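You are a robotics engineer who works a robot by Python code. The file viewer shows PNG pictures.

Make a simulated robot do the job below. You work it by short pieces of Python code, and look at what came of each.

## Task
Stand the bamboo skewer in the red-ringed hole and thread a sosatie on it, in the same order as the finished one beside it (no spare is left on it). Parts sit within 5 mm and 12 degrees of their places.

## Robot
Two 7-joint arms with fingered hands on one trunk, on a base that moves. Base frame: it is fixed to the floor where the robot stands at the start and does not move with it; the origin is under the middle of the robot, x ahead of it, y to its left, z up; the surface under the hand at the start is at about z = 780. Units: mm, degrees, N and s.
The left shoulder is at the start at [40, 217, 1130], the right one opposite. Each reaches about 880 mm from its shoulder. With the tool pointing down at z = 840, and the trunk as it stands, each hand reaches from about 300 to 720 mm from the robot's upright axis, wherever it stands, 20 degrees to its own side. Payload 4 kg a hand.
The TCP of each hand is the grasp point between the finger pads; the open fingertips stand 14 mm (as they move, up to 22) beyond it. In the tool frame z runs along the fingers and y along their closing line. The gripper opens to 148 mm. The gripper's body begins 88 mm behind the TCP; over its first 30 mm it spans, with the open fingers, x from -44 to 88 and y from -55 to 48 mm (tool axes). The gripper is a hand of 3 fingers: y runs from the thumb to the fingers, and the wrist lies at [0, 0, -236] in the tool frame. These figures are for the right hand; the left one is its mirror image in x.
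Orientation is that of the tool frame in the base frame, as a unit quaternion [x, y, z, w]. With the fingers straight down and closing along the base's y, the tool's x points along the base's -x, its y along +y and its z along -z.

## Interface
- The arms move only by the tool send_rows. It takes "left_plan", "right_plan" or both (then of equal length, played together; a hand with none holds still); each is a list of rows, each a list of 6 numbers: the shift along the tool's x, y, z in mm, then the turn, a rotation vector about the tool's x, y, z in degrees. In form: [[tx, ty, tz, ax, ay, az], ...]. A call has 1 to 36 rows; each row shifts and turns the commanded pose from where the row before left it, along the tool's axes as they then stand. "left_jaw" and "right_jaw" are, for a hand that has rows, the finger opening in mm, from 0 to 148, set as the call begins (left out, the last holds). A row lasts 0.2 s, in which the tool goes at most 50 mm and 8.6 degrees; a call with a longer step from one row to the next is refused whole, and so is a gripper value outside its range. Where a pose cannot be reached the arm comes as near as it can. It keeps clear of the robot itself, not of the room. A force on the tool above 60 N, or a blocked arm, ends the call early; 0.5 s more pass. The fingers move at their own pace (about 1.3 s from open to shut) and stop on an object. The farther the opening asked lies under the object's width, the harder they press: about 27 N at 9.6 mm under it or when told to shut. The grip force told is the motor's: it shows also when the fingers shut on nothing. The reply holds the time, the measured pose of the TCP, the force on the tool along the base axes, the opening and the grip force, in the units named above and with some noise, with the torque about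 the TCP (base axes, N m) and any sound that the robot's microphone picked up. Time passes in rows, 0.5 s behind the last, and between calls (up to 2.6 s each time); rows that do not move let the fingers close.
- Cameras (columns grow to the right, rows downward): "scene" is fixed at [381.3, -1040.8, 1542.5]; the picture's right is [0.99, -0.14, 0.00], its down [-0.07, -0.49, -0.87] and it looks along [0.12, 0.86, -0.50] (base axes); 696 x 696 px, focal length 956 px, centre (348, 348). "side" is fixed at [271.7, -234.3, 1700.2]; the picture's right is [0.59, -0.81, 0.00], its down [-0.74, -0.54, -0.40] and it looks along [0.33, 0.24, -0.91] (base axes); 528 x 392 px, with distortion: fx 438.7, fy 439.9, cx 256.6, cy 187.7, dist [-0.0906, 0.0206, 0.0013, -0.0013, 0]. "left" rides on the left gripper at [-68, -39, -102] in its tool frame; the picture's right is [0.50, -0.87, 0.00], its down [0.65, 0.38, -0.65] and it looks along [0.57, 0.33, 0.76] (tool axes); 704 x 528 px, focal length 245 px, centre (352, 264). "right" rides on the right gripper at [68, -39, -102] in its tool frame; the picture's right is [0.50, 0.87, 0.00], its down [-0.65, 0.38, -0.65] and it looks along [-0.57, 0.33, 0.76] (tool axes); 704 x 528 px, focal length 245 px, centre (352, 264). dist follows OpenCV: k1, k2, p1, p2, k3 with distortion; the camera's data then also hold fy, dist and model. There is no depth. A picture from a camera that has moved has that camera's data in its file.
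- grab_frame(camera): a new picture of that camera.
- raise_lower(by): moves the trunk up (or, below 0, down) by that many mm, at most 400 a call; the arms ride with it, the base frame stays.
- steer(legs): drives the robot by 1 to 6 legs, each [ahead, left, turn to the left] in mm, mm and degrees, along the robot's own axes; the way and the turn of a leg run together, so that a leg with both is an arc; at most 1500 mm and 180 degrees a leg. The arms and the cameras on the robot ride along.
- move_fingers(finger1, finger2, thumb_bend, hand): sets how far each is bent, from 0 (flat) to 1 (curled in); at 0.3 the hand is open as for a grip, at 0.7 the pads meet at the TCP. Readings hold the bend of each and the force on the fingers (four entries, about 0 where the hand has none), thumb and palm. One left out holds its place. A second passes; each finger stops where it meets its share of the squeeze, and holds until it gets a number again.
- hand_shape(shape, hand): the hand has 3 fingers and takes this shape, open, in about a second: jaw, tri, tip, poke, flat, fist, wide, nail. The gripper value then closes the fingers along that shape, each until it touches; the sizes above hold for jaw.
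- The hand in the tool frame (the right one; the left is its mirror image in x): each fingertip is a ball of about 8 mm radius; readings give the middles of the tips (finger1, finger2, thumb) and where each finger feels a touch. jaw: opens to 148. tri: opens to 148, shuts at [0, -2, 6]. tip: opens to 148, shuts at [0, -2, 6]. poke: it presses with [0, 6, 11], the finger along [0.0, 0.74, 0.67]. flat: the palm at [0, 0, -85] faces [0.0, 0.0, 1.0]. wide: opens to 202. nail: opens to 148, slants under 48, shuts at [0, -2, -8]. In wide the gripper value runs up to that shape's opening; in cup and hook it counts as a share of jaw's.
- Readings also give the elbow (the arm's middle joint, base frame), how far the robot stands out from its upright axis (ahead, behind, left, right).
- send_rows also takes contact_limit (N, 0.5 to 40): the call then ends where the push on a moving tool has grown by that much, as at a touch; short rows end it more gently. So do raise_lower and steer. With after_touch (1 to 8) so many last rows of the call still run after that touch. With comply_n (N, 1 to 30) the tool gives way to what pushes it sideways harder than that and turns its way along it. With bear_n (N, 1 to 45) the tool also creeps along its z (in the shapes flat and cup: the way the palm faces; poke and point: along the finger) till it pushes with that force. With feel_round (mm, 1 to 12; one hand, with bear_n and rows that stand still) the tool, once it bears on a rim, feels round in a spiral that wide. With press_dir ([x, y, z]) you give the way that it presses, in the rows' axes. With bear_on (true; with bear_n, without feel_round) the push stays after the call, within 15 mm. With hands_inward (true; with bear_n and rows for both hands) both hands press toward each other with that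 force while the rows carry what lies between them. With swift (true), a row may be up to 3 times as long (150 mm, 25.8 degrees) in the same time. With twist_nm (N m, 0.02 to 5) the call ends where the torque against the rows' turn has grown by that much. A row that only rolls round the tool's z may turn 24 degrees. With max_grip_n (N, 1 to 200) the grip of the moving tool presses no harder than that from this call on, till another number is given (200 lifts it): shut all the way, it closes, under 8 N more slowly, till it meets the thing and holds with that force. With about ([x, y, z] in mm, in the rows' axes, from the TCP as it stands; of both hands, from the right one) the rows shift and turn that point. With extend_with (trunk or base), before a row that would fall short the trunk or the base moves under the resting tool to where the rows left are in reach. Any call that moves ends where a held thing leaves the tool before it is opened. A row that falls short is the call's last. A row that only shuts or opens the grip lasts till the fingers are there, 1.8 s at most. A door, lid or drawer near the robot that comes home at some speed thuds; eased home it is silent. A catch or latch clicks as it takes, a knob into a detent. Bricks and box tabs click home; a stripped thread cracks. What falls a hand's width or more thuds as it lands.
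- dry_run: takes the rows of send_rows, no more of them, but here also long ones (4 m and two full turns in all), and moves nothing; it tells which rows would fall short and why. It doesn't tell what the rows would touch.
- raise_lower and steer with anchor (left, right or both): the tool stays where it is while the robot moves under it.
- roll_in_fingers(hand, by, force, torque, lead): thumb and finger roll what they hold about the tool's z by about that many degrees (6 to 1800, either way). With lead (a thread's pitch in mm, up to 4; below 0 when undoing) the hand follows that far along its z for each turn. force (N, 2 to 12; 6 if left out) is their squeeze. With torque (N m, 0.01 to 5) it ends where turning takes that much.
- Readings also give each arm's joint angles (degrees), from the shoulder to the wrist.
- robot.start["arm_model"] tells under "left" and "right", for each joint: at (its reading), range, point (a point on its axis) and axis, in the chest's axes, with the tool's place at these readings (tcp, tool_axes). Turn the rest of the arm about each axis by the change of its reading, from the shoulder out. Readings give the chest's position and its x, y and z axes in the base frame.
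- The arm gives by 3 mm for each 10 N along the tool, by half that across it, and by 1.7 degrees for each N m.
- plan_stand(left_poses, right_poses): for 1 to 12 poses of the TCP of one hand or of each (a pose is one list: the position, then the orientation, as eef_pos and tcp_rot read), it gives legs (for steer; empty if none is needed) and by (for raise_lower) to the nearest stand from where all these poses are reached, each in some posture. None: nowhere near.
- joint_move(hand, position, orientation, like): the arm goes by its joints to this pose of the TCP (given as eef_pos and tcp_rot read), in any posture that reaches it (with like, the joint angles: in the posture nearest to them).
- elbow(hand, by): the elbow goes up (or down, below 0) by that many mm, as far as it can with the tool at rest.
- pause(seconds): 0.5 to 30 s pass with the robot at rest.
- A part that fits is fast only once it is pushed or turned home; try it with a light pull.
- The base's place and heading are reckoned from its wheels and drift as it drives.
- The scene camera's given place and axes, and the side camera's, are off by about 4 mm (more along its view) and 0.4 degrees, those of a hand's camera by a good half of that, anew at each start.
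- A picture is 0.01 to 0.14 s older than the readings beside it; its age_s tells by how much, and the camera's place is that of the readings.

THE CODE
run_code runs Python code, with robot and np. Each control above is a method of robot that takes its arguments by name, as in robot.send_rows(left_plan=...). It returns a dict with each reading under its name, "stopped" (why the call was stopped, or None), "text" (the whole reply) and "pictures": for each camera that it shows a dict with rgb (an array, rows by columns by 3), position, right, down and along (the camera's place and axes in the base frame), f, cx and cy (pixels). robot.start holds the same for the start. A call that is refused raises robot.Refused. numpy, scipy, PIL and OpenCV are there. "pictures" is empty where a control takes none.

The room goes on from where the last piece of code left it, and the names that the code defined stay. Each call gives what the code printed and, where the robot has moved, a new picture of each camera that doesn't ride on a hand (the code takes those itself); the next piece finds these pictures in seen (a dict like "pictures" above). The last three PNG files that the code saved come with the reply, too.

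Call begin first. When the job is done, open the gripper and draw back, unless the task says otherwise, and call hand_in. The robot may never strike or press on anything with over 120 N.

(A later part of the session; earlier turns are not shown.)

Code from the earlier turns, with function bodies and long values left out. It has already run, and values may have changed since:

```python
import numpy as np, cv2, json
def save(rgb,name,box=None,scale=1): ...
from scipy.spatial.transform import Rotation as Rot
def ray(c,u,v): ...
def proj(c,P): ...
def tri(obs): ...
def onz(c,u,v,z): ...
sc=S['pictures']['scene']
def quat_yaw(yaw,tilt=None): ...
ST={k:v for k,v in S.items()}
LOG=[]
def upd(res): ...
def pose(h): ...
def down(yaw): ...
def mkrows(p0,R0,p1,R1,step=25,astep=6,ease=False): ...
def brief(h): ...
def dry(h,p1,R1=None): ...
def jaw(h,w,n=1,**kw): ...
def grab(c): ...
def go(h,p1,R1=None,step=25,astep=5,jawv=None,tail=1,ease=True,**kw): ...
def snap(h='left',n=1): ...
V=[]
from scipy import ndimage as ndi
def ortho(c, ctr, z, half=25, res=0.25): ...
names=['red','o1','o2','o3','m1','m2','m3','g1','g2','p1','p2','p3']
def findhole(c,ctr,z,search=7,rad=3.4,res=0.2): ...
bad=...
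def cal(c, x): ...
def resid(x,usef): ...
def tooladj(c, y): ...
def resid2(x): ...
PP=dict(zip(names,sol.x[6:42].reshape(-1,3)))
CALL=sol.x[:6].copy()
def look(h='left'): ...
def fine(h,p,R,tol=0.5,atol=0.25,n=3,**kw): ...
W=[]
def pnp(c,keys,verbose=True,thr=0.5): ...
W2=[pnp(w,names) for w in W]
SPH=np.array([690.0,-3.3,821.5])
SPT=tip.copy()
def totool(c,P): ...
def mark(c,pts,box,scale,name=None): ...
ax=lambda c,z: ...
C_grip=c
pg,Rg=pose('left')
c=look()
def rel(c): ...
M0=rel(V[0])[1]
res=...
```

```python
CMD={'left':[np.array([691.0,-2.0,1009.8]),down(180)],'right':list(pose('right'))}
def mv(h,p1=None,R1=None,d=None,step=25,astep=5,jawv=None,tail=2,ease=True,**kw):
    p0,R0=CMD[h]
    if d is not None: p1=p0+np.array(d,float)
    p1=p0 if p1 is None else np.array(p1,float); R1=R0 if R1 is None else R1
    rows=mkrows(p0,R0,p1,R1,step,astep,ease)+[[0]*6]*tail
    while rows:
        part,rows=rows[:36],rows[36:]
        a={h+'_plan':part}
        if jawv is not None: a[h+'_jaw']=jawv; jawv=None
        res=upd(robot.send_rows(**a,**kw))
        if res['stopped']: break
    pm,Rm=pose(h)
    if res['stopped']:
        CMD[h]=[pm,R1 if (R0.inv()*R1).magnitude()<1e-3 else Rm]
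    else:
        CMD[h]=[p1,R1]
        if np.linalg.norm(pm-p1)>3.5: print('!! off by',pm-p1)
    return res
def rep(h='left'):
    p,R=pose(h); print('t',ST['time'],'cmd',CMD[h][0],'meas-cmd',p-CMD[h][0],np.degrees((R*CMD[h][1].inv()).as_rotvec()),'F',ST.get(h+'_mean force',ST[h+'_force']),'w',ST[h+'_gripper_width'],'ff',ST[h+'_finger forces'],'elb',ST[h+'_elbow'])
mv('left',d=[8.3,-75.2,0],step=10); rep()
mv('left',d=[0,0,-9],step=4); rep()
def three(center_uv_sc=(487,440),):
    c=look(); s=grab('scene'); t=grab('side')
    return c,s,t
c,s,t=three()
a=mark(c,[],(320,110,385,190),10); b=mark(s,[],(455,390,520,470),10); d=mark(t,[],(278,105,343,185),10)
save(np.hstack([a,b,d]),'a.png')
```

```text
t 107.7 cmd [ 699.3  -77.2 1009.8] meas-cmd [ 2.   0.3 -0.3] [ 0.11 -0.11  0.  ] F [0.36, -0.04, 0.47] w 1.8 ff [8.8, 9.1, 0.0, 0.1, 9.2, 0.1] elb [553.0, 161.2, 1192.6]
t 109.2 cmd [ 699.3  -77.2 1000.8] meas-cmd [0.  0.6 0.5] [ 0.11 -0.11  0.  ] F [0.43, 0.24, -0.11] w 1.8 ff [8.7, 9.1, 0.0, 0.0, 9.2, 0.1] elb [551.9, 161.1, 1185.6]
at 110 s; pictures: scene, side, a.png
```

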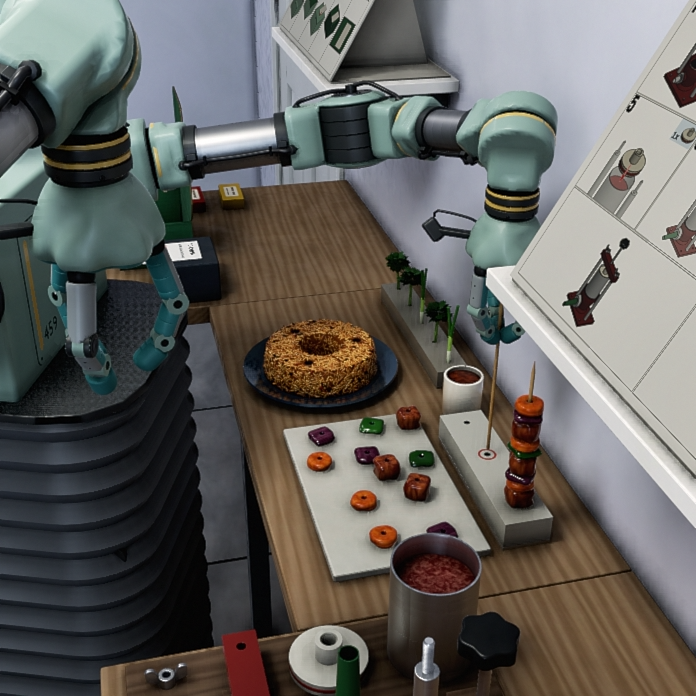

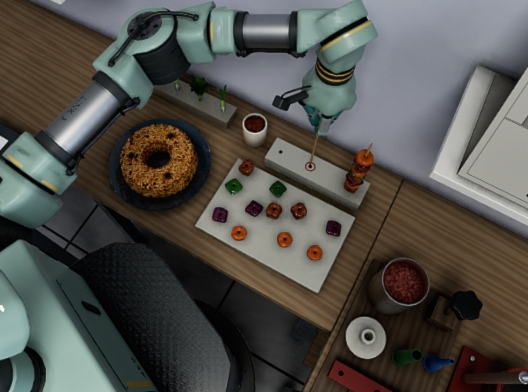

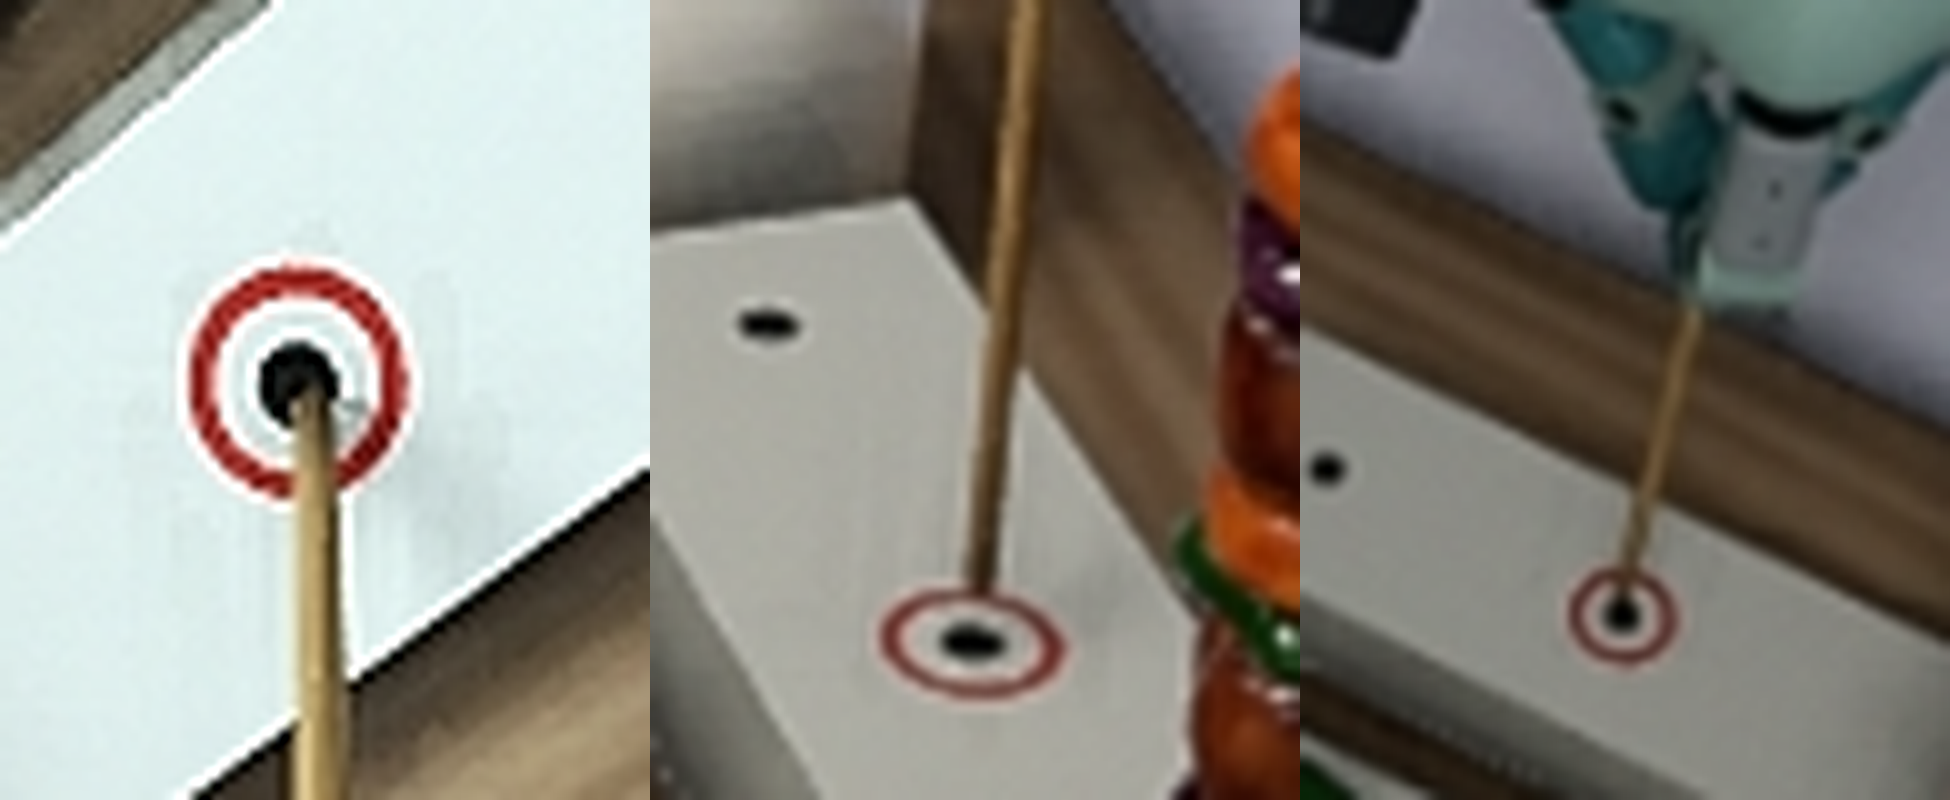

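```python
mv('left',d=[-0.9,-1.2,-3],step=2); rep()
c,s,t=three()
a=mark(c,[],(320,125,385,170),10); b=mark(s,[],(455,425,520,470),10); d=mark(t,[],(278,140,343,185),10)
top=np.hstack([a,b,d])
res=mv('left',d=[0,0,-10],step=1.5,contact_limit=2.5); rep()
c,s,t=three()
a=mark(c,[],(320,125,385,170),10); b=mark(s,[],(455,425,520,470),10); d=mark(t,[],(278,140,343,185),10)
save(np.vstack([top,np.hstack([a,b,d])]),'a.png')
```

```text
t 110.8 cmd [698.4 -78.4 997.8] meas-cmd [0.7 1.6 1.4] [ 0.11 -0.11  0.  ] F [0.16, 0.0, 0.23] w 1.8 ff [8.7, 9.1, 0.0, 0.0, 9.2, 0.0] elb [554.9, 161.5, 1179.8]
t 114.1 cmd [698.4 -78.4 987.8] meas-cmd [0.5 0.9 1. ] [ 0.11 -0.11  0.  ] F [-0.44, -0.14, -0.27] w 1.8 ff [8.5, 8.7, 0.0, 0.0, 9.2, 0.0] elb [555.5, 162.2, 1176.0]
at 115 s; pictures: scene, side, a.png
```

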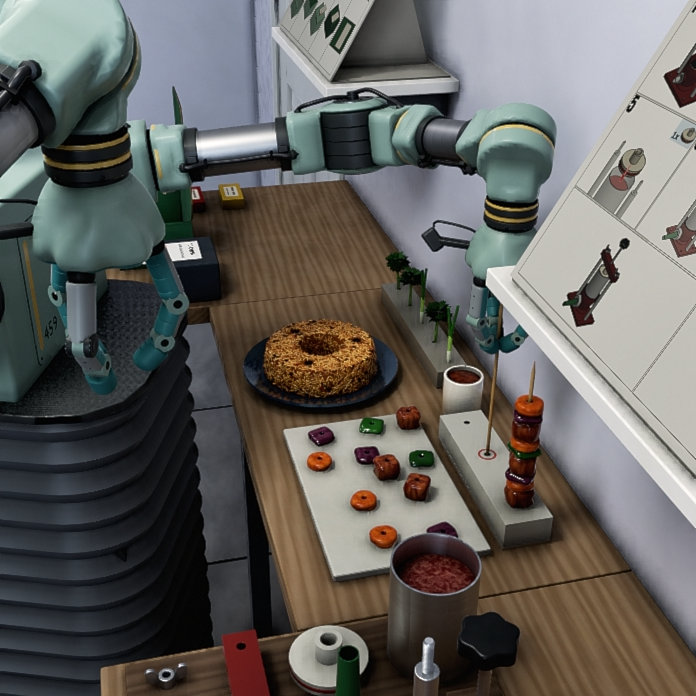

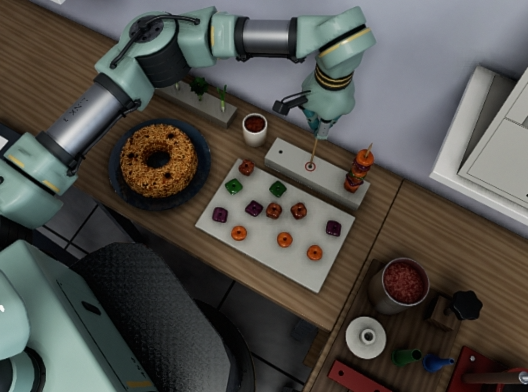

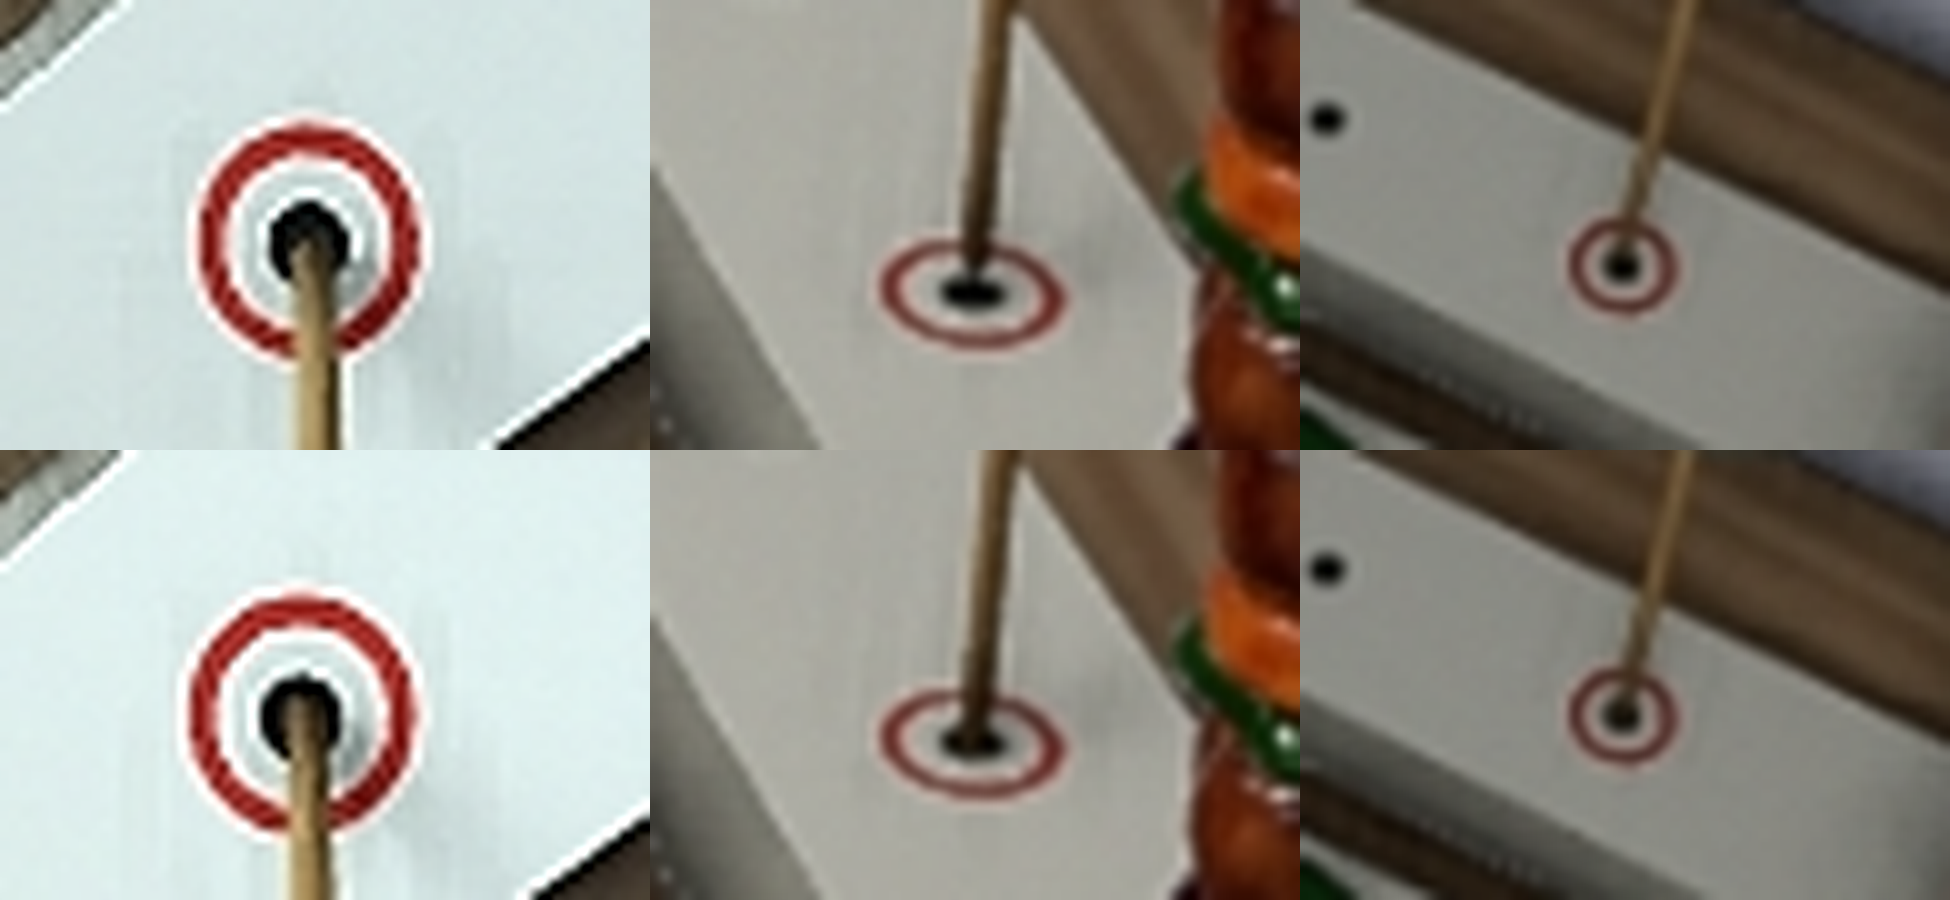

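```python
res=mv('left',d=[0,0,-22],step=2.5,contact_limit=3); rep()
if not res['stopped']:
    res=mv('left',d=[0,0,-9],step=0.7,ease=False,contact_limit=3); rep()
c,s,t=three(); rep()
a=mark(c,[],(270,100,430,400),3); b=mark(s,[],(440,290,536,470),5)
save(np.hstack([a,b]),'a.png')
```

```text
t 118.0 cmd [698.4 -78.4 965.8] meas-cmd [1.  1.1 0.4] [ 0.11 -0.11  0.  ] F [0.33, 0.13, 0.14] w 1.7 ff [8.8, 8.2, 0.0, 0.1, 9.0, 0.0] elb [555.3, 165.3, 1158.5]
STOPPED: stopped in row 13 (left hand): the force on the tool changed by as much as was asked; the commanded pose now lies on the row's line, as far along as the tool got
t 121.1 cmd [698.9 -77.4 960.1] meas-cmd [0. 0. 0.] [ 0.11 -0.11  0.  ] F [0.33, 0.13, 0.14] w 1.9 ff [9.1, 8.9, 0.0, 0.0, 9.7, 0.0] elb [556.6, 163.2, 1152.6]
t 121.6 cmd [698.9 -77.4 960.1] meas-cmd [-0.1 -0.1  0.1] [ 0.11 -0.11  0.  ] F [-0.05, 0.1, 1.58] w 1.9 ff [9.1, 9.1, 0.0, 0.0, 9.7, 0.0] elb [556.6, 163.2, 1152.6]
at 122 s; pictures: scene, side, a.png
```

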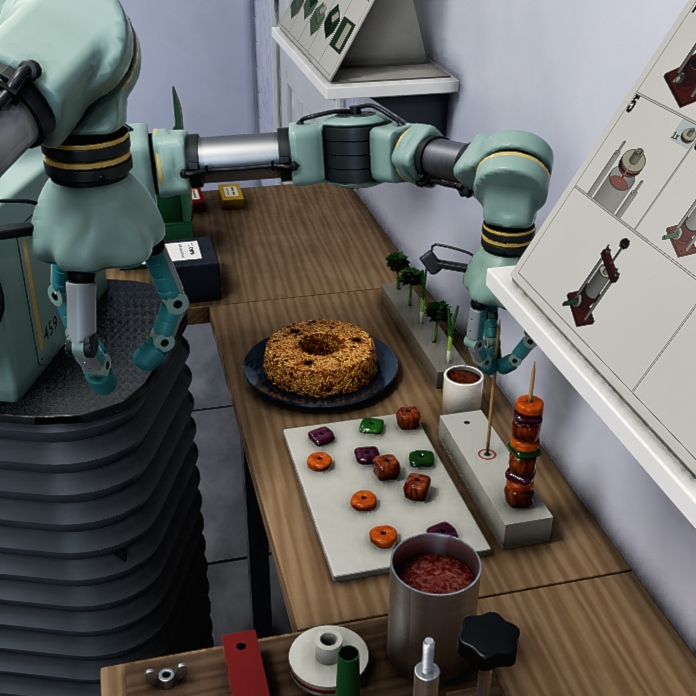

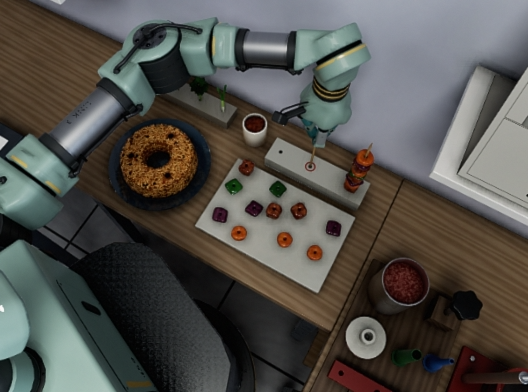

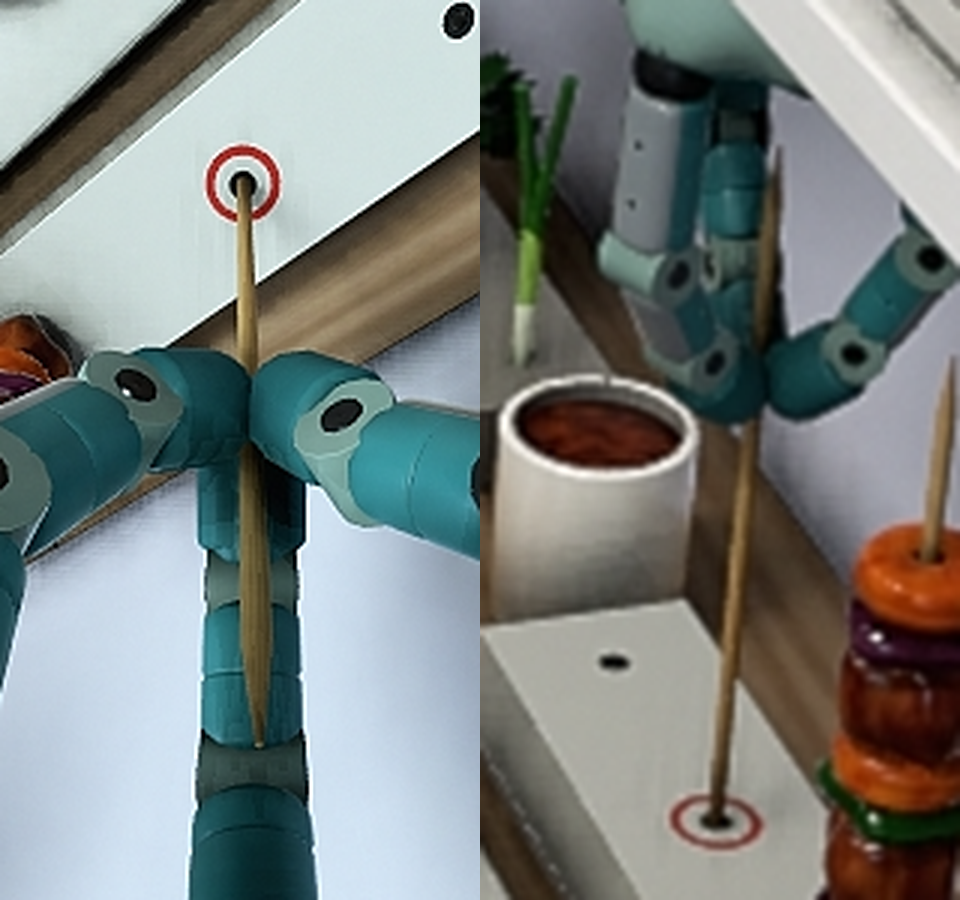

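```python
CMD['left'][0]=np.array([698.4,-78.4,959.6])
def mv(h,p1=None,R1=None,d=None,step=25,astep=5,jawv=None,tail=2,ease=True,**kw):
    p0,R0=CMD[h]
    if d is not None: p1=p0+np.array(d,float)
    p1=p0 if p1 is None else np.array(p1,float); R1=R0 if R1 is None else R1
    rows=mkrows(p0,R0,p1,R1,step,astep,ease)+[[0]*6]*tail
    while rows:
        part,rows=rows[:36],rows[36:]
        a={h+'_plan':part}
        if jawv is not None: a[h+'_jaw']=jawv; jawv=None
        res=upd(robot.send_rows(**a,**kw))
        if res['stopped']: break
    pm,Rm=pose(h)
    if res['stopped']:
        L=np.linalg.norm(p1-p0)
        if L>1e-6 and (R0.inv()*R1).magnitude()<1e-3:
            u=(p1-p0)/L; CMD[h]=[p0+u*((pm-p0)@u),R1]
        else: CMD[h]=[pm,Rm]
    else:
        CMD[h]=[p1,R1]
        if np.linalg.norm(pm-p1)>3.5: print('!! off by',pm-p1)
    return res
jaw('left',36,5); rep()
c1=look()
mv('left',[698.4,-78.4,1050],step=10,contact_limit=3); rep()
c,s,t=three()
a=mark(c1,[],(270,100,430,400),3);a2=mark(c,[],(270,100,430,400),3); b=mark(s,[],(440,290,536,470),5)
save(np.hstack([a,a2,b]),'a.png')
```

```text
t 123.8 cmd [698.4 -78.4 959.6] meas-cmd [0.5 1.  0.1] [ 0.11 -0.11  0.  ] F [-0.05, 0.02, 0.44] w 36.7 ff [0.0, 0.0, 0.1, 0.1, 0.0, 0.0] elb [557.0, 164.7, 1153.4]
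t 129.0 cmd [ 698.4  -78.4 1050. ] meas-cmd [0.6 1.2 1.3] [ 0.11 -0.11  0.  ] F [-0.13, 0.15, 0.52] w 36.7 ff [0.1, 0.0, 0.0, 0.1, 0.0, 0.0] elb [547.3, 152.5, 1220.1]
at 130 s; pictures: scene, side, a.png
```

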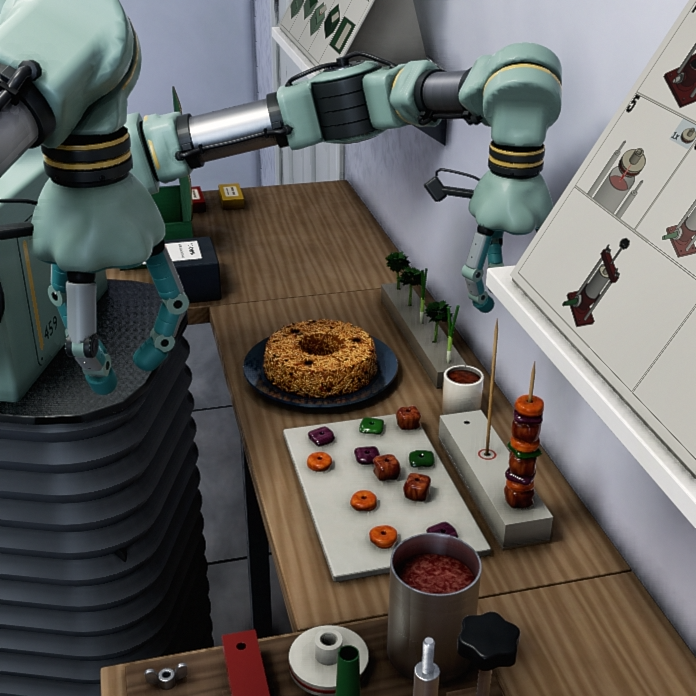

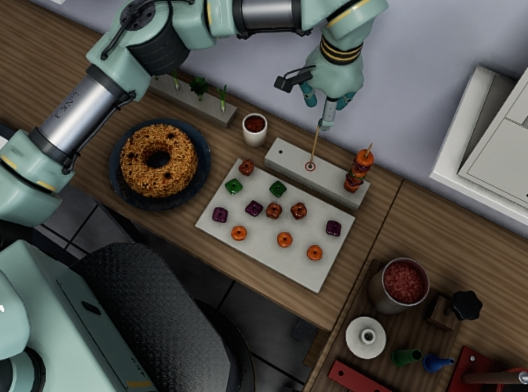

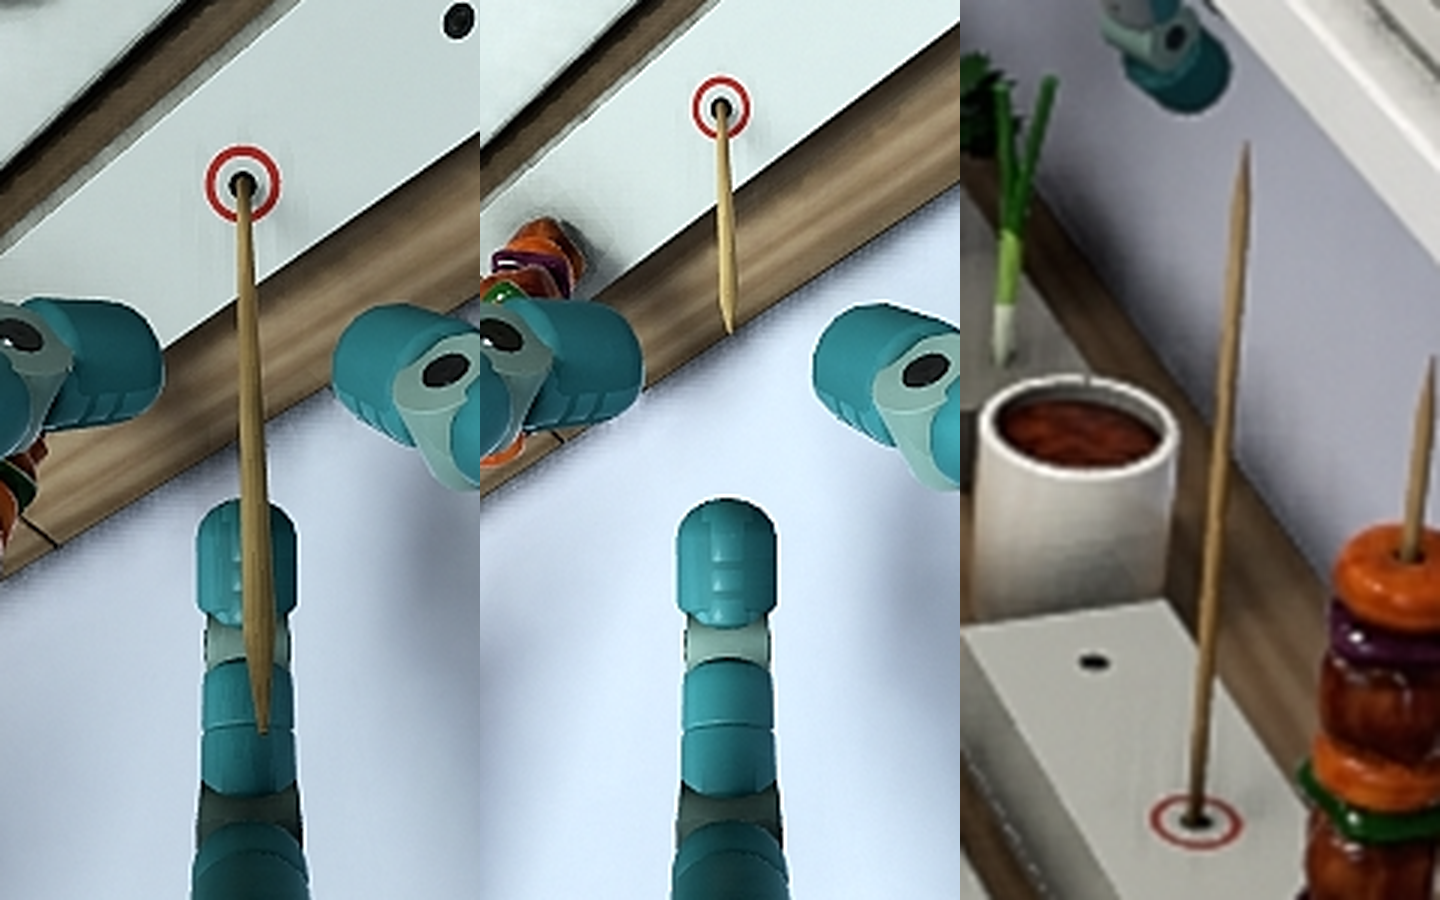

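```python
ALL=[pnp(cal(v,CALL),[k for k in names if (i,k) not in bad and (i,k)!=(8,'red')],False) for i,v in enumerate(V)]+W2
def seg(im):
    f=im.astype(float); sat=(f.max(2)-f.min(2))/(f.max(2)+10)
    m=(sat>0.33)|(f.max(2)<45)
    m=ndi.binary_fill_holes(ndi.binary_closing(m,iterations=3)); m=ndi.binary_opening(m,iterations=4)
    lab,n=ndi.label(m); return lab==lab[m.shape[0]//2,m.shape[1]//2]
tiles=[];GEO={}
for k in names[1:]:
    cand=[]
    for i,c in enumerate(ALL):
        if (i,k) in bad: continue
        uv=proj(c,PP[k])
        if not(40<uv[0]<660 and 35<uv[1]<330): continue
        d=c['position']-PP[k]; cand.append((np.degrees(np.arctan2(np.hypot(*d[:2]),d[2])),i))
    a,i=min(cand); im,X,Y=ortho(ALL[i],PP[k],PP[k][2]-4,24,0.12); m=seg(im)
    pts_=np.stack([X[m],Y[m]],1).astype(np.float32); (cx,cy),(w_,h_),ang=cv2.minAreaRect(pts_)
    ph=np.angle((((pts_[:,0]-pts_[:,0].mean())+1j*(pts_[:,1]-pts_[:,1].mean()))**4).mean())
    nrm=(np.degrees(ph)/4+45)%90
    GEO[k]=nrm
    print(k,'view',i,'obl',round(a),'rect c-hole',np.array([cx,cy])-PP[k][:2],'size',round(w_,1),round(h_,1),'ang',round(ang%90,1),'face normal az',round(nrm,1))
    im=im.copy(); im[m^ndi.binary_erosion(m)]=[0,0,255]; cv2.putText(im,k,(5,25),0,0.9,(0,0,0),2); tiles.append(im)
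tiles.append(np.zeros_like(tiles[0]))
save(np.vstack([np.hstack(tiles[i:i+4]) for i in (0,4,8)]),'a.png')
```

```text
o1 view 0 obl 7 rect c-hole [0.55 0.1 ] size 32.7 33.3 ang 26.6 face normal az 29.6
o2 view 9 obl 11 rect c-hole [0.17 0.59] size 33.9 32.4 ang 60.3 face normal az 61.1
o3 view 9 obl 18 rect c-hole [0.42 0.57] size 32.7 34.0 ang 88.5 face normal az 2.5
m1 view 11 obl 0 rect c-hole [0.51 0.35] size 30.0 31.3 ang 7.1 face normal az 5.9
m2 view 2 obl 10 rect c-hole [-0.26  0.62] size 30.2 30.8 ang 12.8 face normal az 11.1
m3 view 2 obl 15 rect c-hole [0.38 1.58] size 30.9 31.6 ang 65.9 face normal az 63.5
g1 view 10 obl 2 rect c-hole [0.22 0.63] size 32.9 33.6 ang 71.7 face normal az 71.6
g2 view 4 obl 4 rect c-hole [0.94 0.61] size 32.5 33.9 ang 85.2 face normal az 81.8
p1 view 7 obl 2 rect c-hole [-3.24  2.34] size 42.5 40.7 ang 0.0 face normal az 3.4
p2 view 1 obl 5 rect c-hole [0.8  0.19] size 31.5 32.9 ang 2.0 face normal az 89.3
p3 view 2 obl 26 rect c-hole [0.27 1.59] size 34.0 32.0 ang 22.7 face normal az 20.3
at 130 s; pictures: a.png
```

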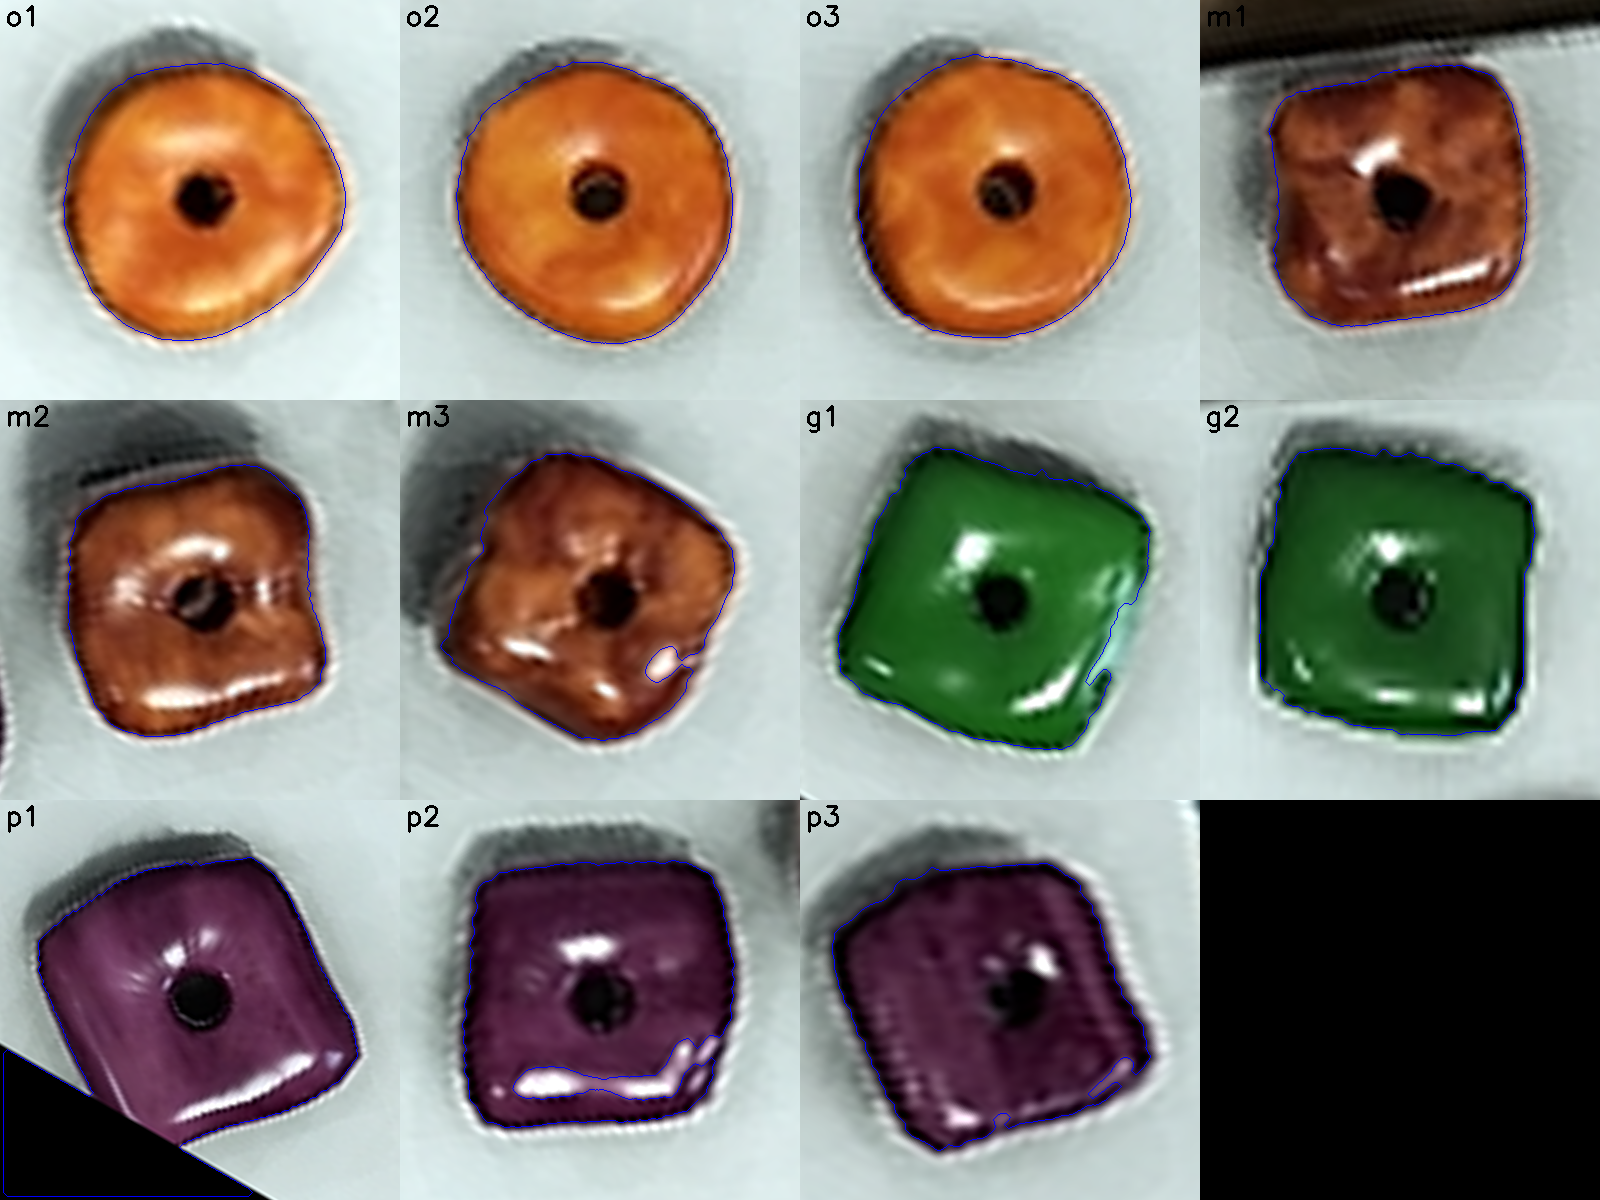

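```python
mv('left',[600,-100,1060]); 
mv('left',[494,-155,900],down(160),jawv=8); rep()
mv('left',[494,-155,825],step=15); rep()
c=look(); save(c['rgb'],'a.png',None,1.3)
res=mv('left',[494,-155,795],step=1.2,ease=False,contact_limit=2); rep()
upd(robot.pause(seconds=0.5)); rep(); print(ST['left_fingertips'],ST.get('left_touch'))
zt=pose('left')[0][2]
mv('left',d=[0,0,30],step=10); rep()
```

```text
t 134.5 cmd [ 494. -155.  900.] meas-cmd [ 1.6 -0.9  0.6] [-0.21  0.15  0.44] F [0.37, -0.06, -0.33] w 9.0 ff [0.0, 0.1, 0.0, 0.0, 0.0, 0.0] elb [550.2, 118.1, 1092.9]
t 136.6 cmd [ 494. -155.  825.] meas-cmd [ 2.3 -0.3  0.4] [-0.21  0.15  0.44] F [-0.31, -0.16, -0.09] w 9.0 ff [0.0, 0.1, 0.0, 0.0, 0.0, 0.1] elb [540.6, 120.0, 1042.0]
STOPPED: stopped in row 19 (left hand): the force on the tool changed by as much as was asked; the commanded pose now lies on the row's line, as far along as the tool got
t 141.4 cmd [ 494.  -155.   806.8] meas-cmd [-0.4 -2.6  0. ] [-0.21  0.15  0.44] F [0.07, 0.09, 0.06] w 8.9 ff [0.9, 0.1, 0.1, 0.0, 0.1, 0.0] elb [537.5, 122.5, 1029.7]
t 141.9 cmd [ 494.  -155.   806.8] meas-cmd [ 0.1 -2.6  0. ] [-0.21  0.15  0.44] F [-0.14, -0.34, 1.19] w 9.3 ff [0.4, 0.2, 0.1, 0.0, 0.3, 0.1] elb [537.5, 122.5, 1029.7]
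[[-11.4, 6.8, 6.1], [10.0, 5.6, 5.8], [-0.8, -11.9, 5.8]] [[-10.0, 3.7, 15.1], None, [0.3, -12.3, 14.9]]
t 143.4 cmd [ 494.  -155.   836.8] meas-cmd [ 1.2 -1.8  0. ] [-0.21  0.15  0.44] F [-0.18, -0.01, -0.29] w 9.3 ff [0.0, 0.0, 0.1, 0.0, 0.0, 0.0] elb [544.0, 122.6, 1048.6]
at 143 s; pictures: scene, side, a.png
```

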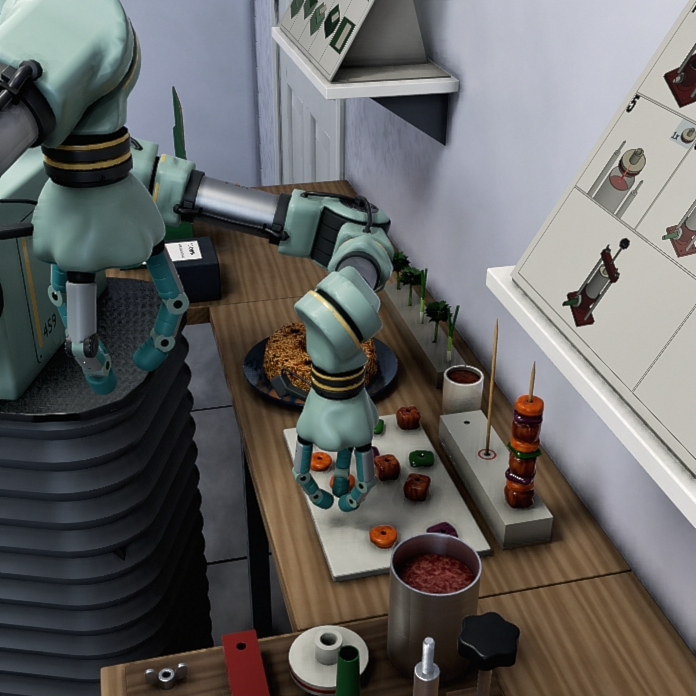

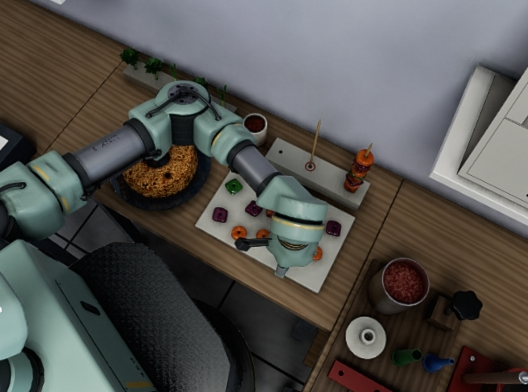

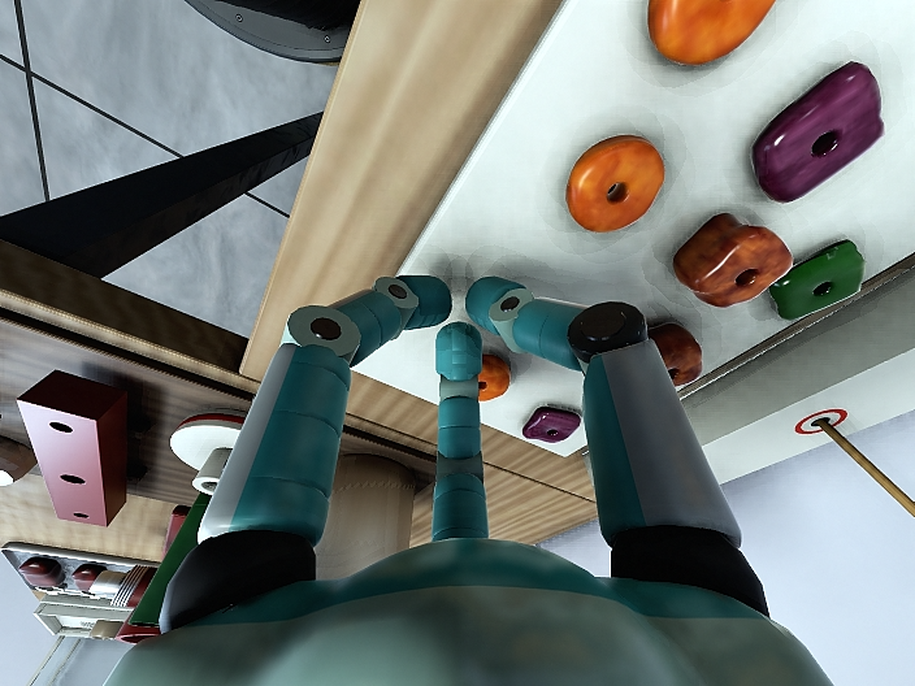

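```python
ZB=792.0
Ms=Rot.from_matrix([rel(v)[1] for v in V]).mean().as_matrix()
print(Ms.T)
az=np.radians(30); al=np.array([np.cos(az),np.sin(az),0]); 
el=np.arctan2(Ms[2,2],np.hypot(Ms[0,2],Ms[1,2])); print(np.degrees(el))
Mn=np.array([[np.sin(az),-np.cos(az),0],al*np.sin(el)+[0,0,-np.cos(el)],al*np.cos(el)+[0,0,np.sin(el)]])
CT=cal({'position':np.array([-67.8,-39.3,-102.0]),'right':Mn[0],'down':Mn[1],'along':Mn[2],'f':245.2,'cx':352.,'cy':264.},CALL)
print(CT, proj(CT,[0,0,5]))
def cmdcam(c,h='left'):
    # the picture with the camera placed by the commanded pose
    p,R=CMD[h]; d=dict(c); d['tcp']=p.copy(); d['R']=R
    d['position']=p+R.apply(CT['position'])
    for k in ('right','down','along'): d[k]=R.apply(CT[k])
    return d
def lookc():
    upd(robot.pause(seconds=0.5)); return cmdcam(grab('left'))
def hover(k,yaw,w,off=2.5,z=860):
    R=down(yaw); tgt=PP[k][:2]+R.apply([0,off,0])[:2]
    p=CMD['left'][0]
    mv('left',[tgt[0],tgt[1],max(z,880)],R,jawv=w); mv('left',[tgt[0],tgt[1],z],step=15)
    return aim(k,off)
def aim(k,off,zhole=None):
    c=lookc(); P,s,uv=findhole(c,PP[k],PP[k][2] if zhole is None else zhole,search=6)
    tgt=P[:2]+CMD['left'][1].apply([0,off,0])[:2]
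    print(k,'hole',P,'vs map',P-PP[k],'score',round(s,2),'tgt',tgt); rep()
    im=ortho(c,P,P[2]-2,45,0.15)[0]
    return c,tgt,im
mv('left',d=[0,0,45])
c,tgt,im=hover('m3',154,48,z=855)
save(im,'a.png'); save(c['rgb'],'b.png',(150,40,560,400),2.5)
```

```text
[[ 0.5  -0.87 -0.  ]
 [ 0.66  0.38 -0.65]
 [ 0.57  0.33  0.76]]
49.16120531965119
{'position': array([ -68.29,  -39.38, -102.12]), 'right': array([ 0.5 , -0.87, -0.  ]), 'down': array([ 0.65,  0.38, -0.65]), 'along': array([0.57, 0.33, 0.76]), 'f': 245.2, 'cx': 352.0, 'cy': 264.0} [351.52 244.5 ]
m3 hole [ 598.83 -113.36  819.36] vs map [-1.5  0.5  0. ] score 1.18 tgt [ 597.74 -115.61]
t 148.3 cmd [ 599.24 -116.11  855.  ] meas-cmd [-0.54 -0.09  1.2 ] [0.14 0.09 0.46] F [0.11, 0.2, 0.07] w 49.2 ff [0.0, 0.0, 0.0, 0.0, 0.0, 0.1] elb [555.6, 163.7, 1086.0]
at 148 s; pictures: scene, side, a.png, b.png
```

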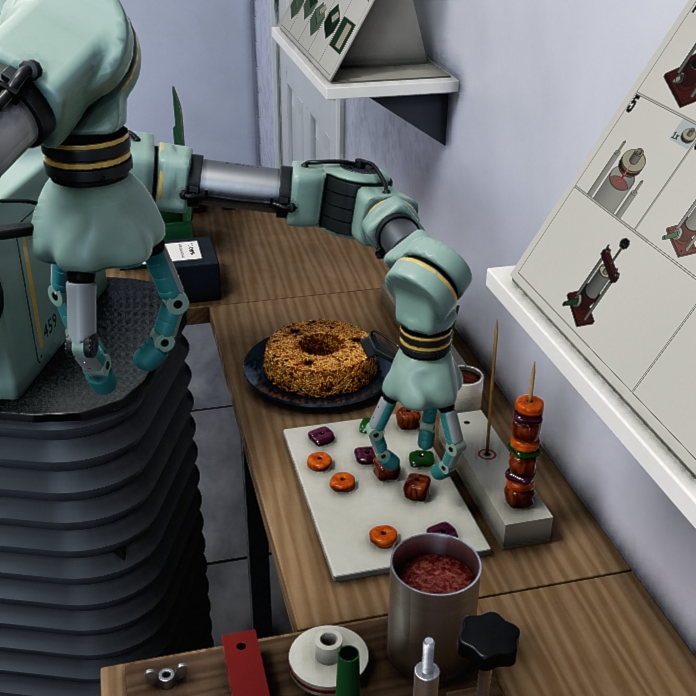

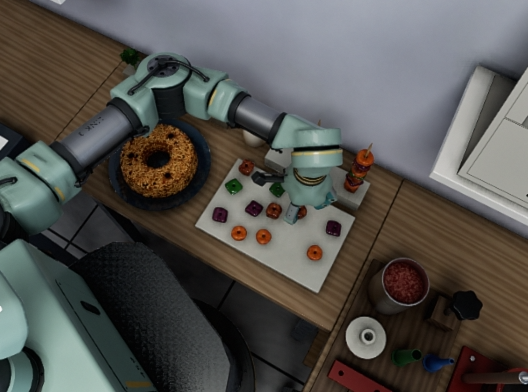

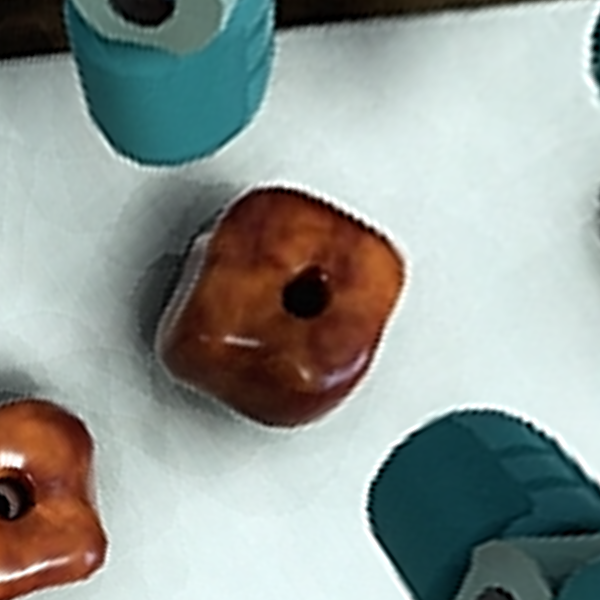

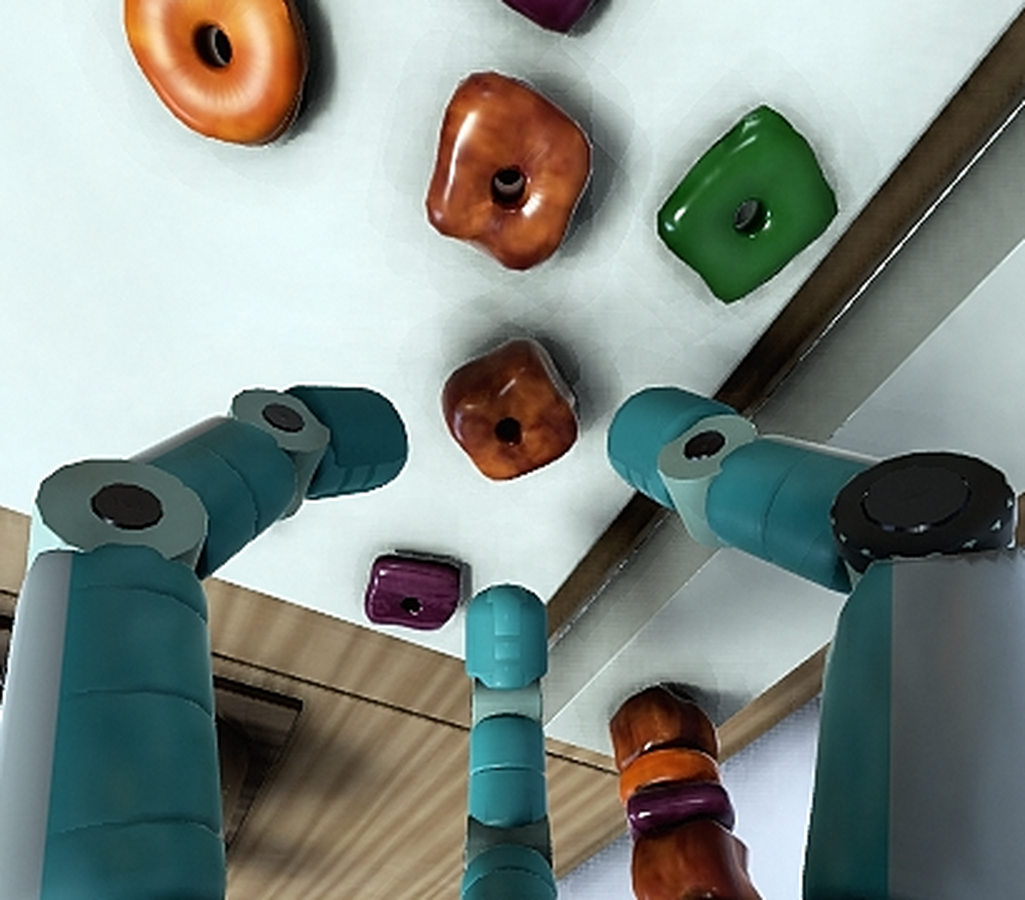

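```python
keep=CMD['left']; CMD['left']=[np.array([494,-155,825.]),down(160)]
cc=cmdcam({'f':245.2,'cx':352.,'cy':264.}); CMD['left']=keep
print('o2 in the picture before the touch',onz(cc,616/1.3,191/1.3,805.5),'was',PP['o2'])
print('o2 now',onz(c,150+213/2.5,40+45/2.5,805.5))
for t_ in LOG[-12:]:
    ls=t_.split('\n'); print([x for x in ls if x.startswith(('time','left_eef','left_force','left_touch','left_finger f')) or not any(x.startswith(q) for q in ('left_','right_','trunk','robot','stands','chest'))])
s=grab('scene'); 
save(np.hstack([sc['rgb'][380:600,270:570],s['rgb'][380:600,270:570]]),'a.png',None,3)
```

```text
o2 in the picture before the touch [508.42 -83.66 805.5 ] was [ 532.1  -124.37  805.74]
o2 now [510.91 -83.38 805.5 ]
['time: 129.5', 'left_eef_pos: [699.0, -77.2, 1051.4]', 'left_force: [-0.3, 0.0, 0.2]', 'left_finger forces: [0.0, 0.0, 0.0, 0.0, 0.0, 0.1]']
['time: 131.6', 'left_eef_pos: [601.9, -99.9, 1060.0]', 'left_force: [-0.3, 1.0, -0.3]', 'left_finger forces: [0.0, 0.0, 0.0, 0.1, 0.0, 0.1]', "left joints allow a turn about the tool's z of: [300.0, -70.0]"]
['time: 134.5', 'left_eef_pos: [495.6, -155.9, 900.6]', 'left_force: [-0.1, 0.3, 0.9]', 'left_finger forces: [0.0, 0.1, 0.0, 0.0, 0.0, 0.0]', "left joints allow a turn about the tool's z of: [320.0, -50.0]"]
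['time: 136.6', 'left_eef_pos: [496.3, -155.3, 825.4]', 'left_force: [-0.2, -0.1, -0.3]', 'left_finger forces: [0.0, 0.1, 0.0, 0.0, 0.0, 0.1]', "left joints allow a turn about the tool's z of: [330.0, -50.0]"]
['time: 137.1', 'left_eef_pos: [496.4, -155.3, 825.4]', 'left_force: [-0.1, -0.2, -0.1]', 'left_finger forces: [0.0, 0.1, 0.1, 0.0, 0.0, 0.1]']
['time: 141.4', 'left_eef_pos: [493.6, -157.6, 806.8]', 'left_force: [-0.1, -0.6, 2.0]', 'left_finger forces: [0.9, 0.1, 0.1, 0.0, 0.1, 0.0]', 'left_touch: [[-9.7, 5.1, 15.4], -, -]', "left joints allow a turn about the tool's z of: [330.0, -50.0]", "stopped in row 19 (left hand): the force on the tool changed by as much as was asked; the commanded pose now lies on the row's line, as far along as the tool got"]
['time: 141.9', 'left_eef_pos: [494.1, -157.6, 806.8]', 'left_force: [0.1, -0.2, 0.9]', 'left_finger forces: [0.4, 0.2, 0.1, 0.0, 0.3, 0.1]', 'left_touch: [[-10.0, 3.7, 15.1], -, [0.3, -12.3, 14.9]]']
['time: 143.4', 'left_eef_pos: [495.2, -156.8, 836.8]', 'left_force: [-0.3, 0.7, 0.5]', 'left_finger forces: [0.0, 0.0, 0.1, 0.0, 0.0, 0.0]', "left joints allow a turn about the tool's z of: [330.0, -50.0]"]
['time: 144.6', 'left_eef_pos: [494.0, -157.2, 882.5]', 'left_force: [-0.4, -0.8, 0.5]', 'left_finger forces: [0.0, 0.0, 0.0, 0.0, 0.1, 0.0]', "left joints allow a turn about the tool's z of: [320.0, -50.0]"]
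['time: 146.6', 'left_eef_pos: [598.8, -116.5, 879.3]', 'left_force: [0.6, 0.0, -0.5]', 'left_finger forces: [0.0, 0.0, 0.0, 0.1, 0.0, 0.0]', "left joints allow a turn about the tool's z of: [300.0, -80.0]"]
['time: 147.8', 'left_eef_pos: [598.7, -116.0, 856.3]', 'left_force: [0.4, -0.9, -0.2]', 'left_finger forces: [0.0, 0.1, 0.1, 0.0, 0.0, 0.0]', "left joints allow a turn about the tool's z of: [300.0, -70.0]"]
['time: 148.3', 'left_eef_pos: [598.7, -116.2, 856.2]', 'left_force: [0.7, 0.4, 0.9]', 'left_finger forces: [0.0, 0.0, 0.0, 0.0, 0.0, 0.1]']
at 148 s; pictures: a.png
```

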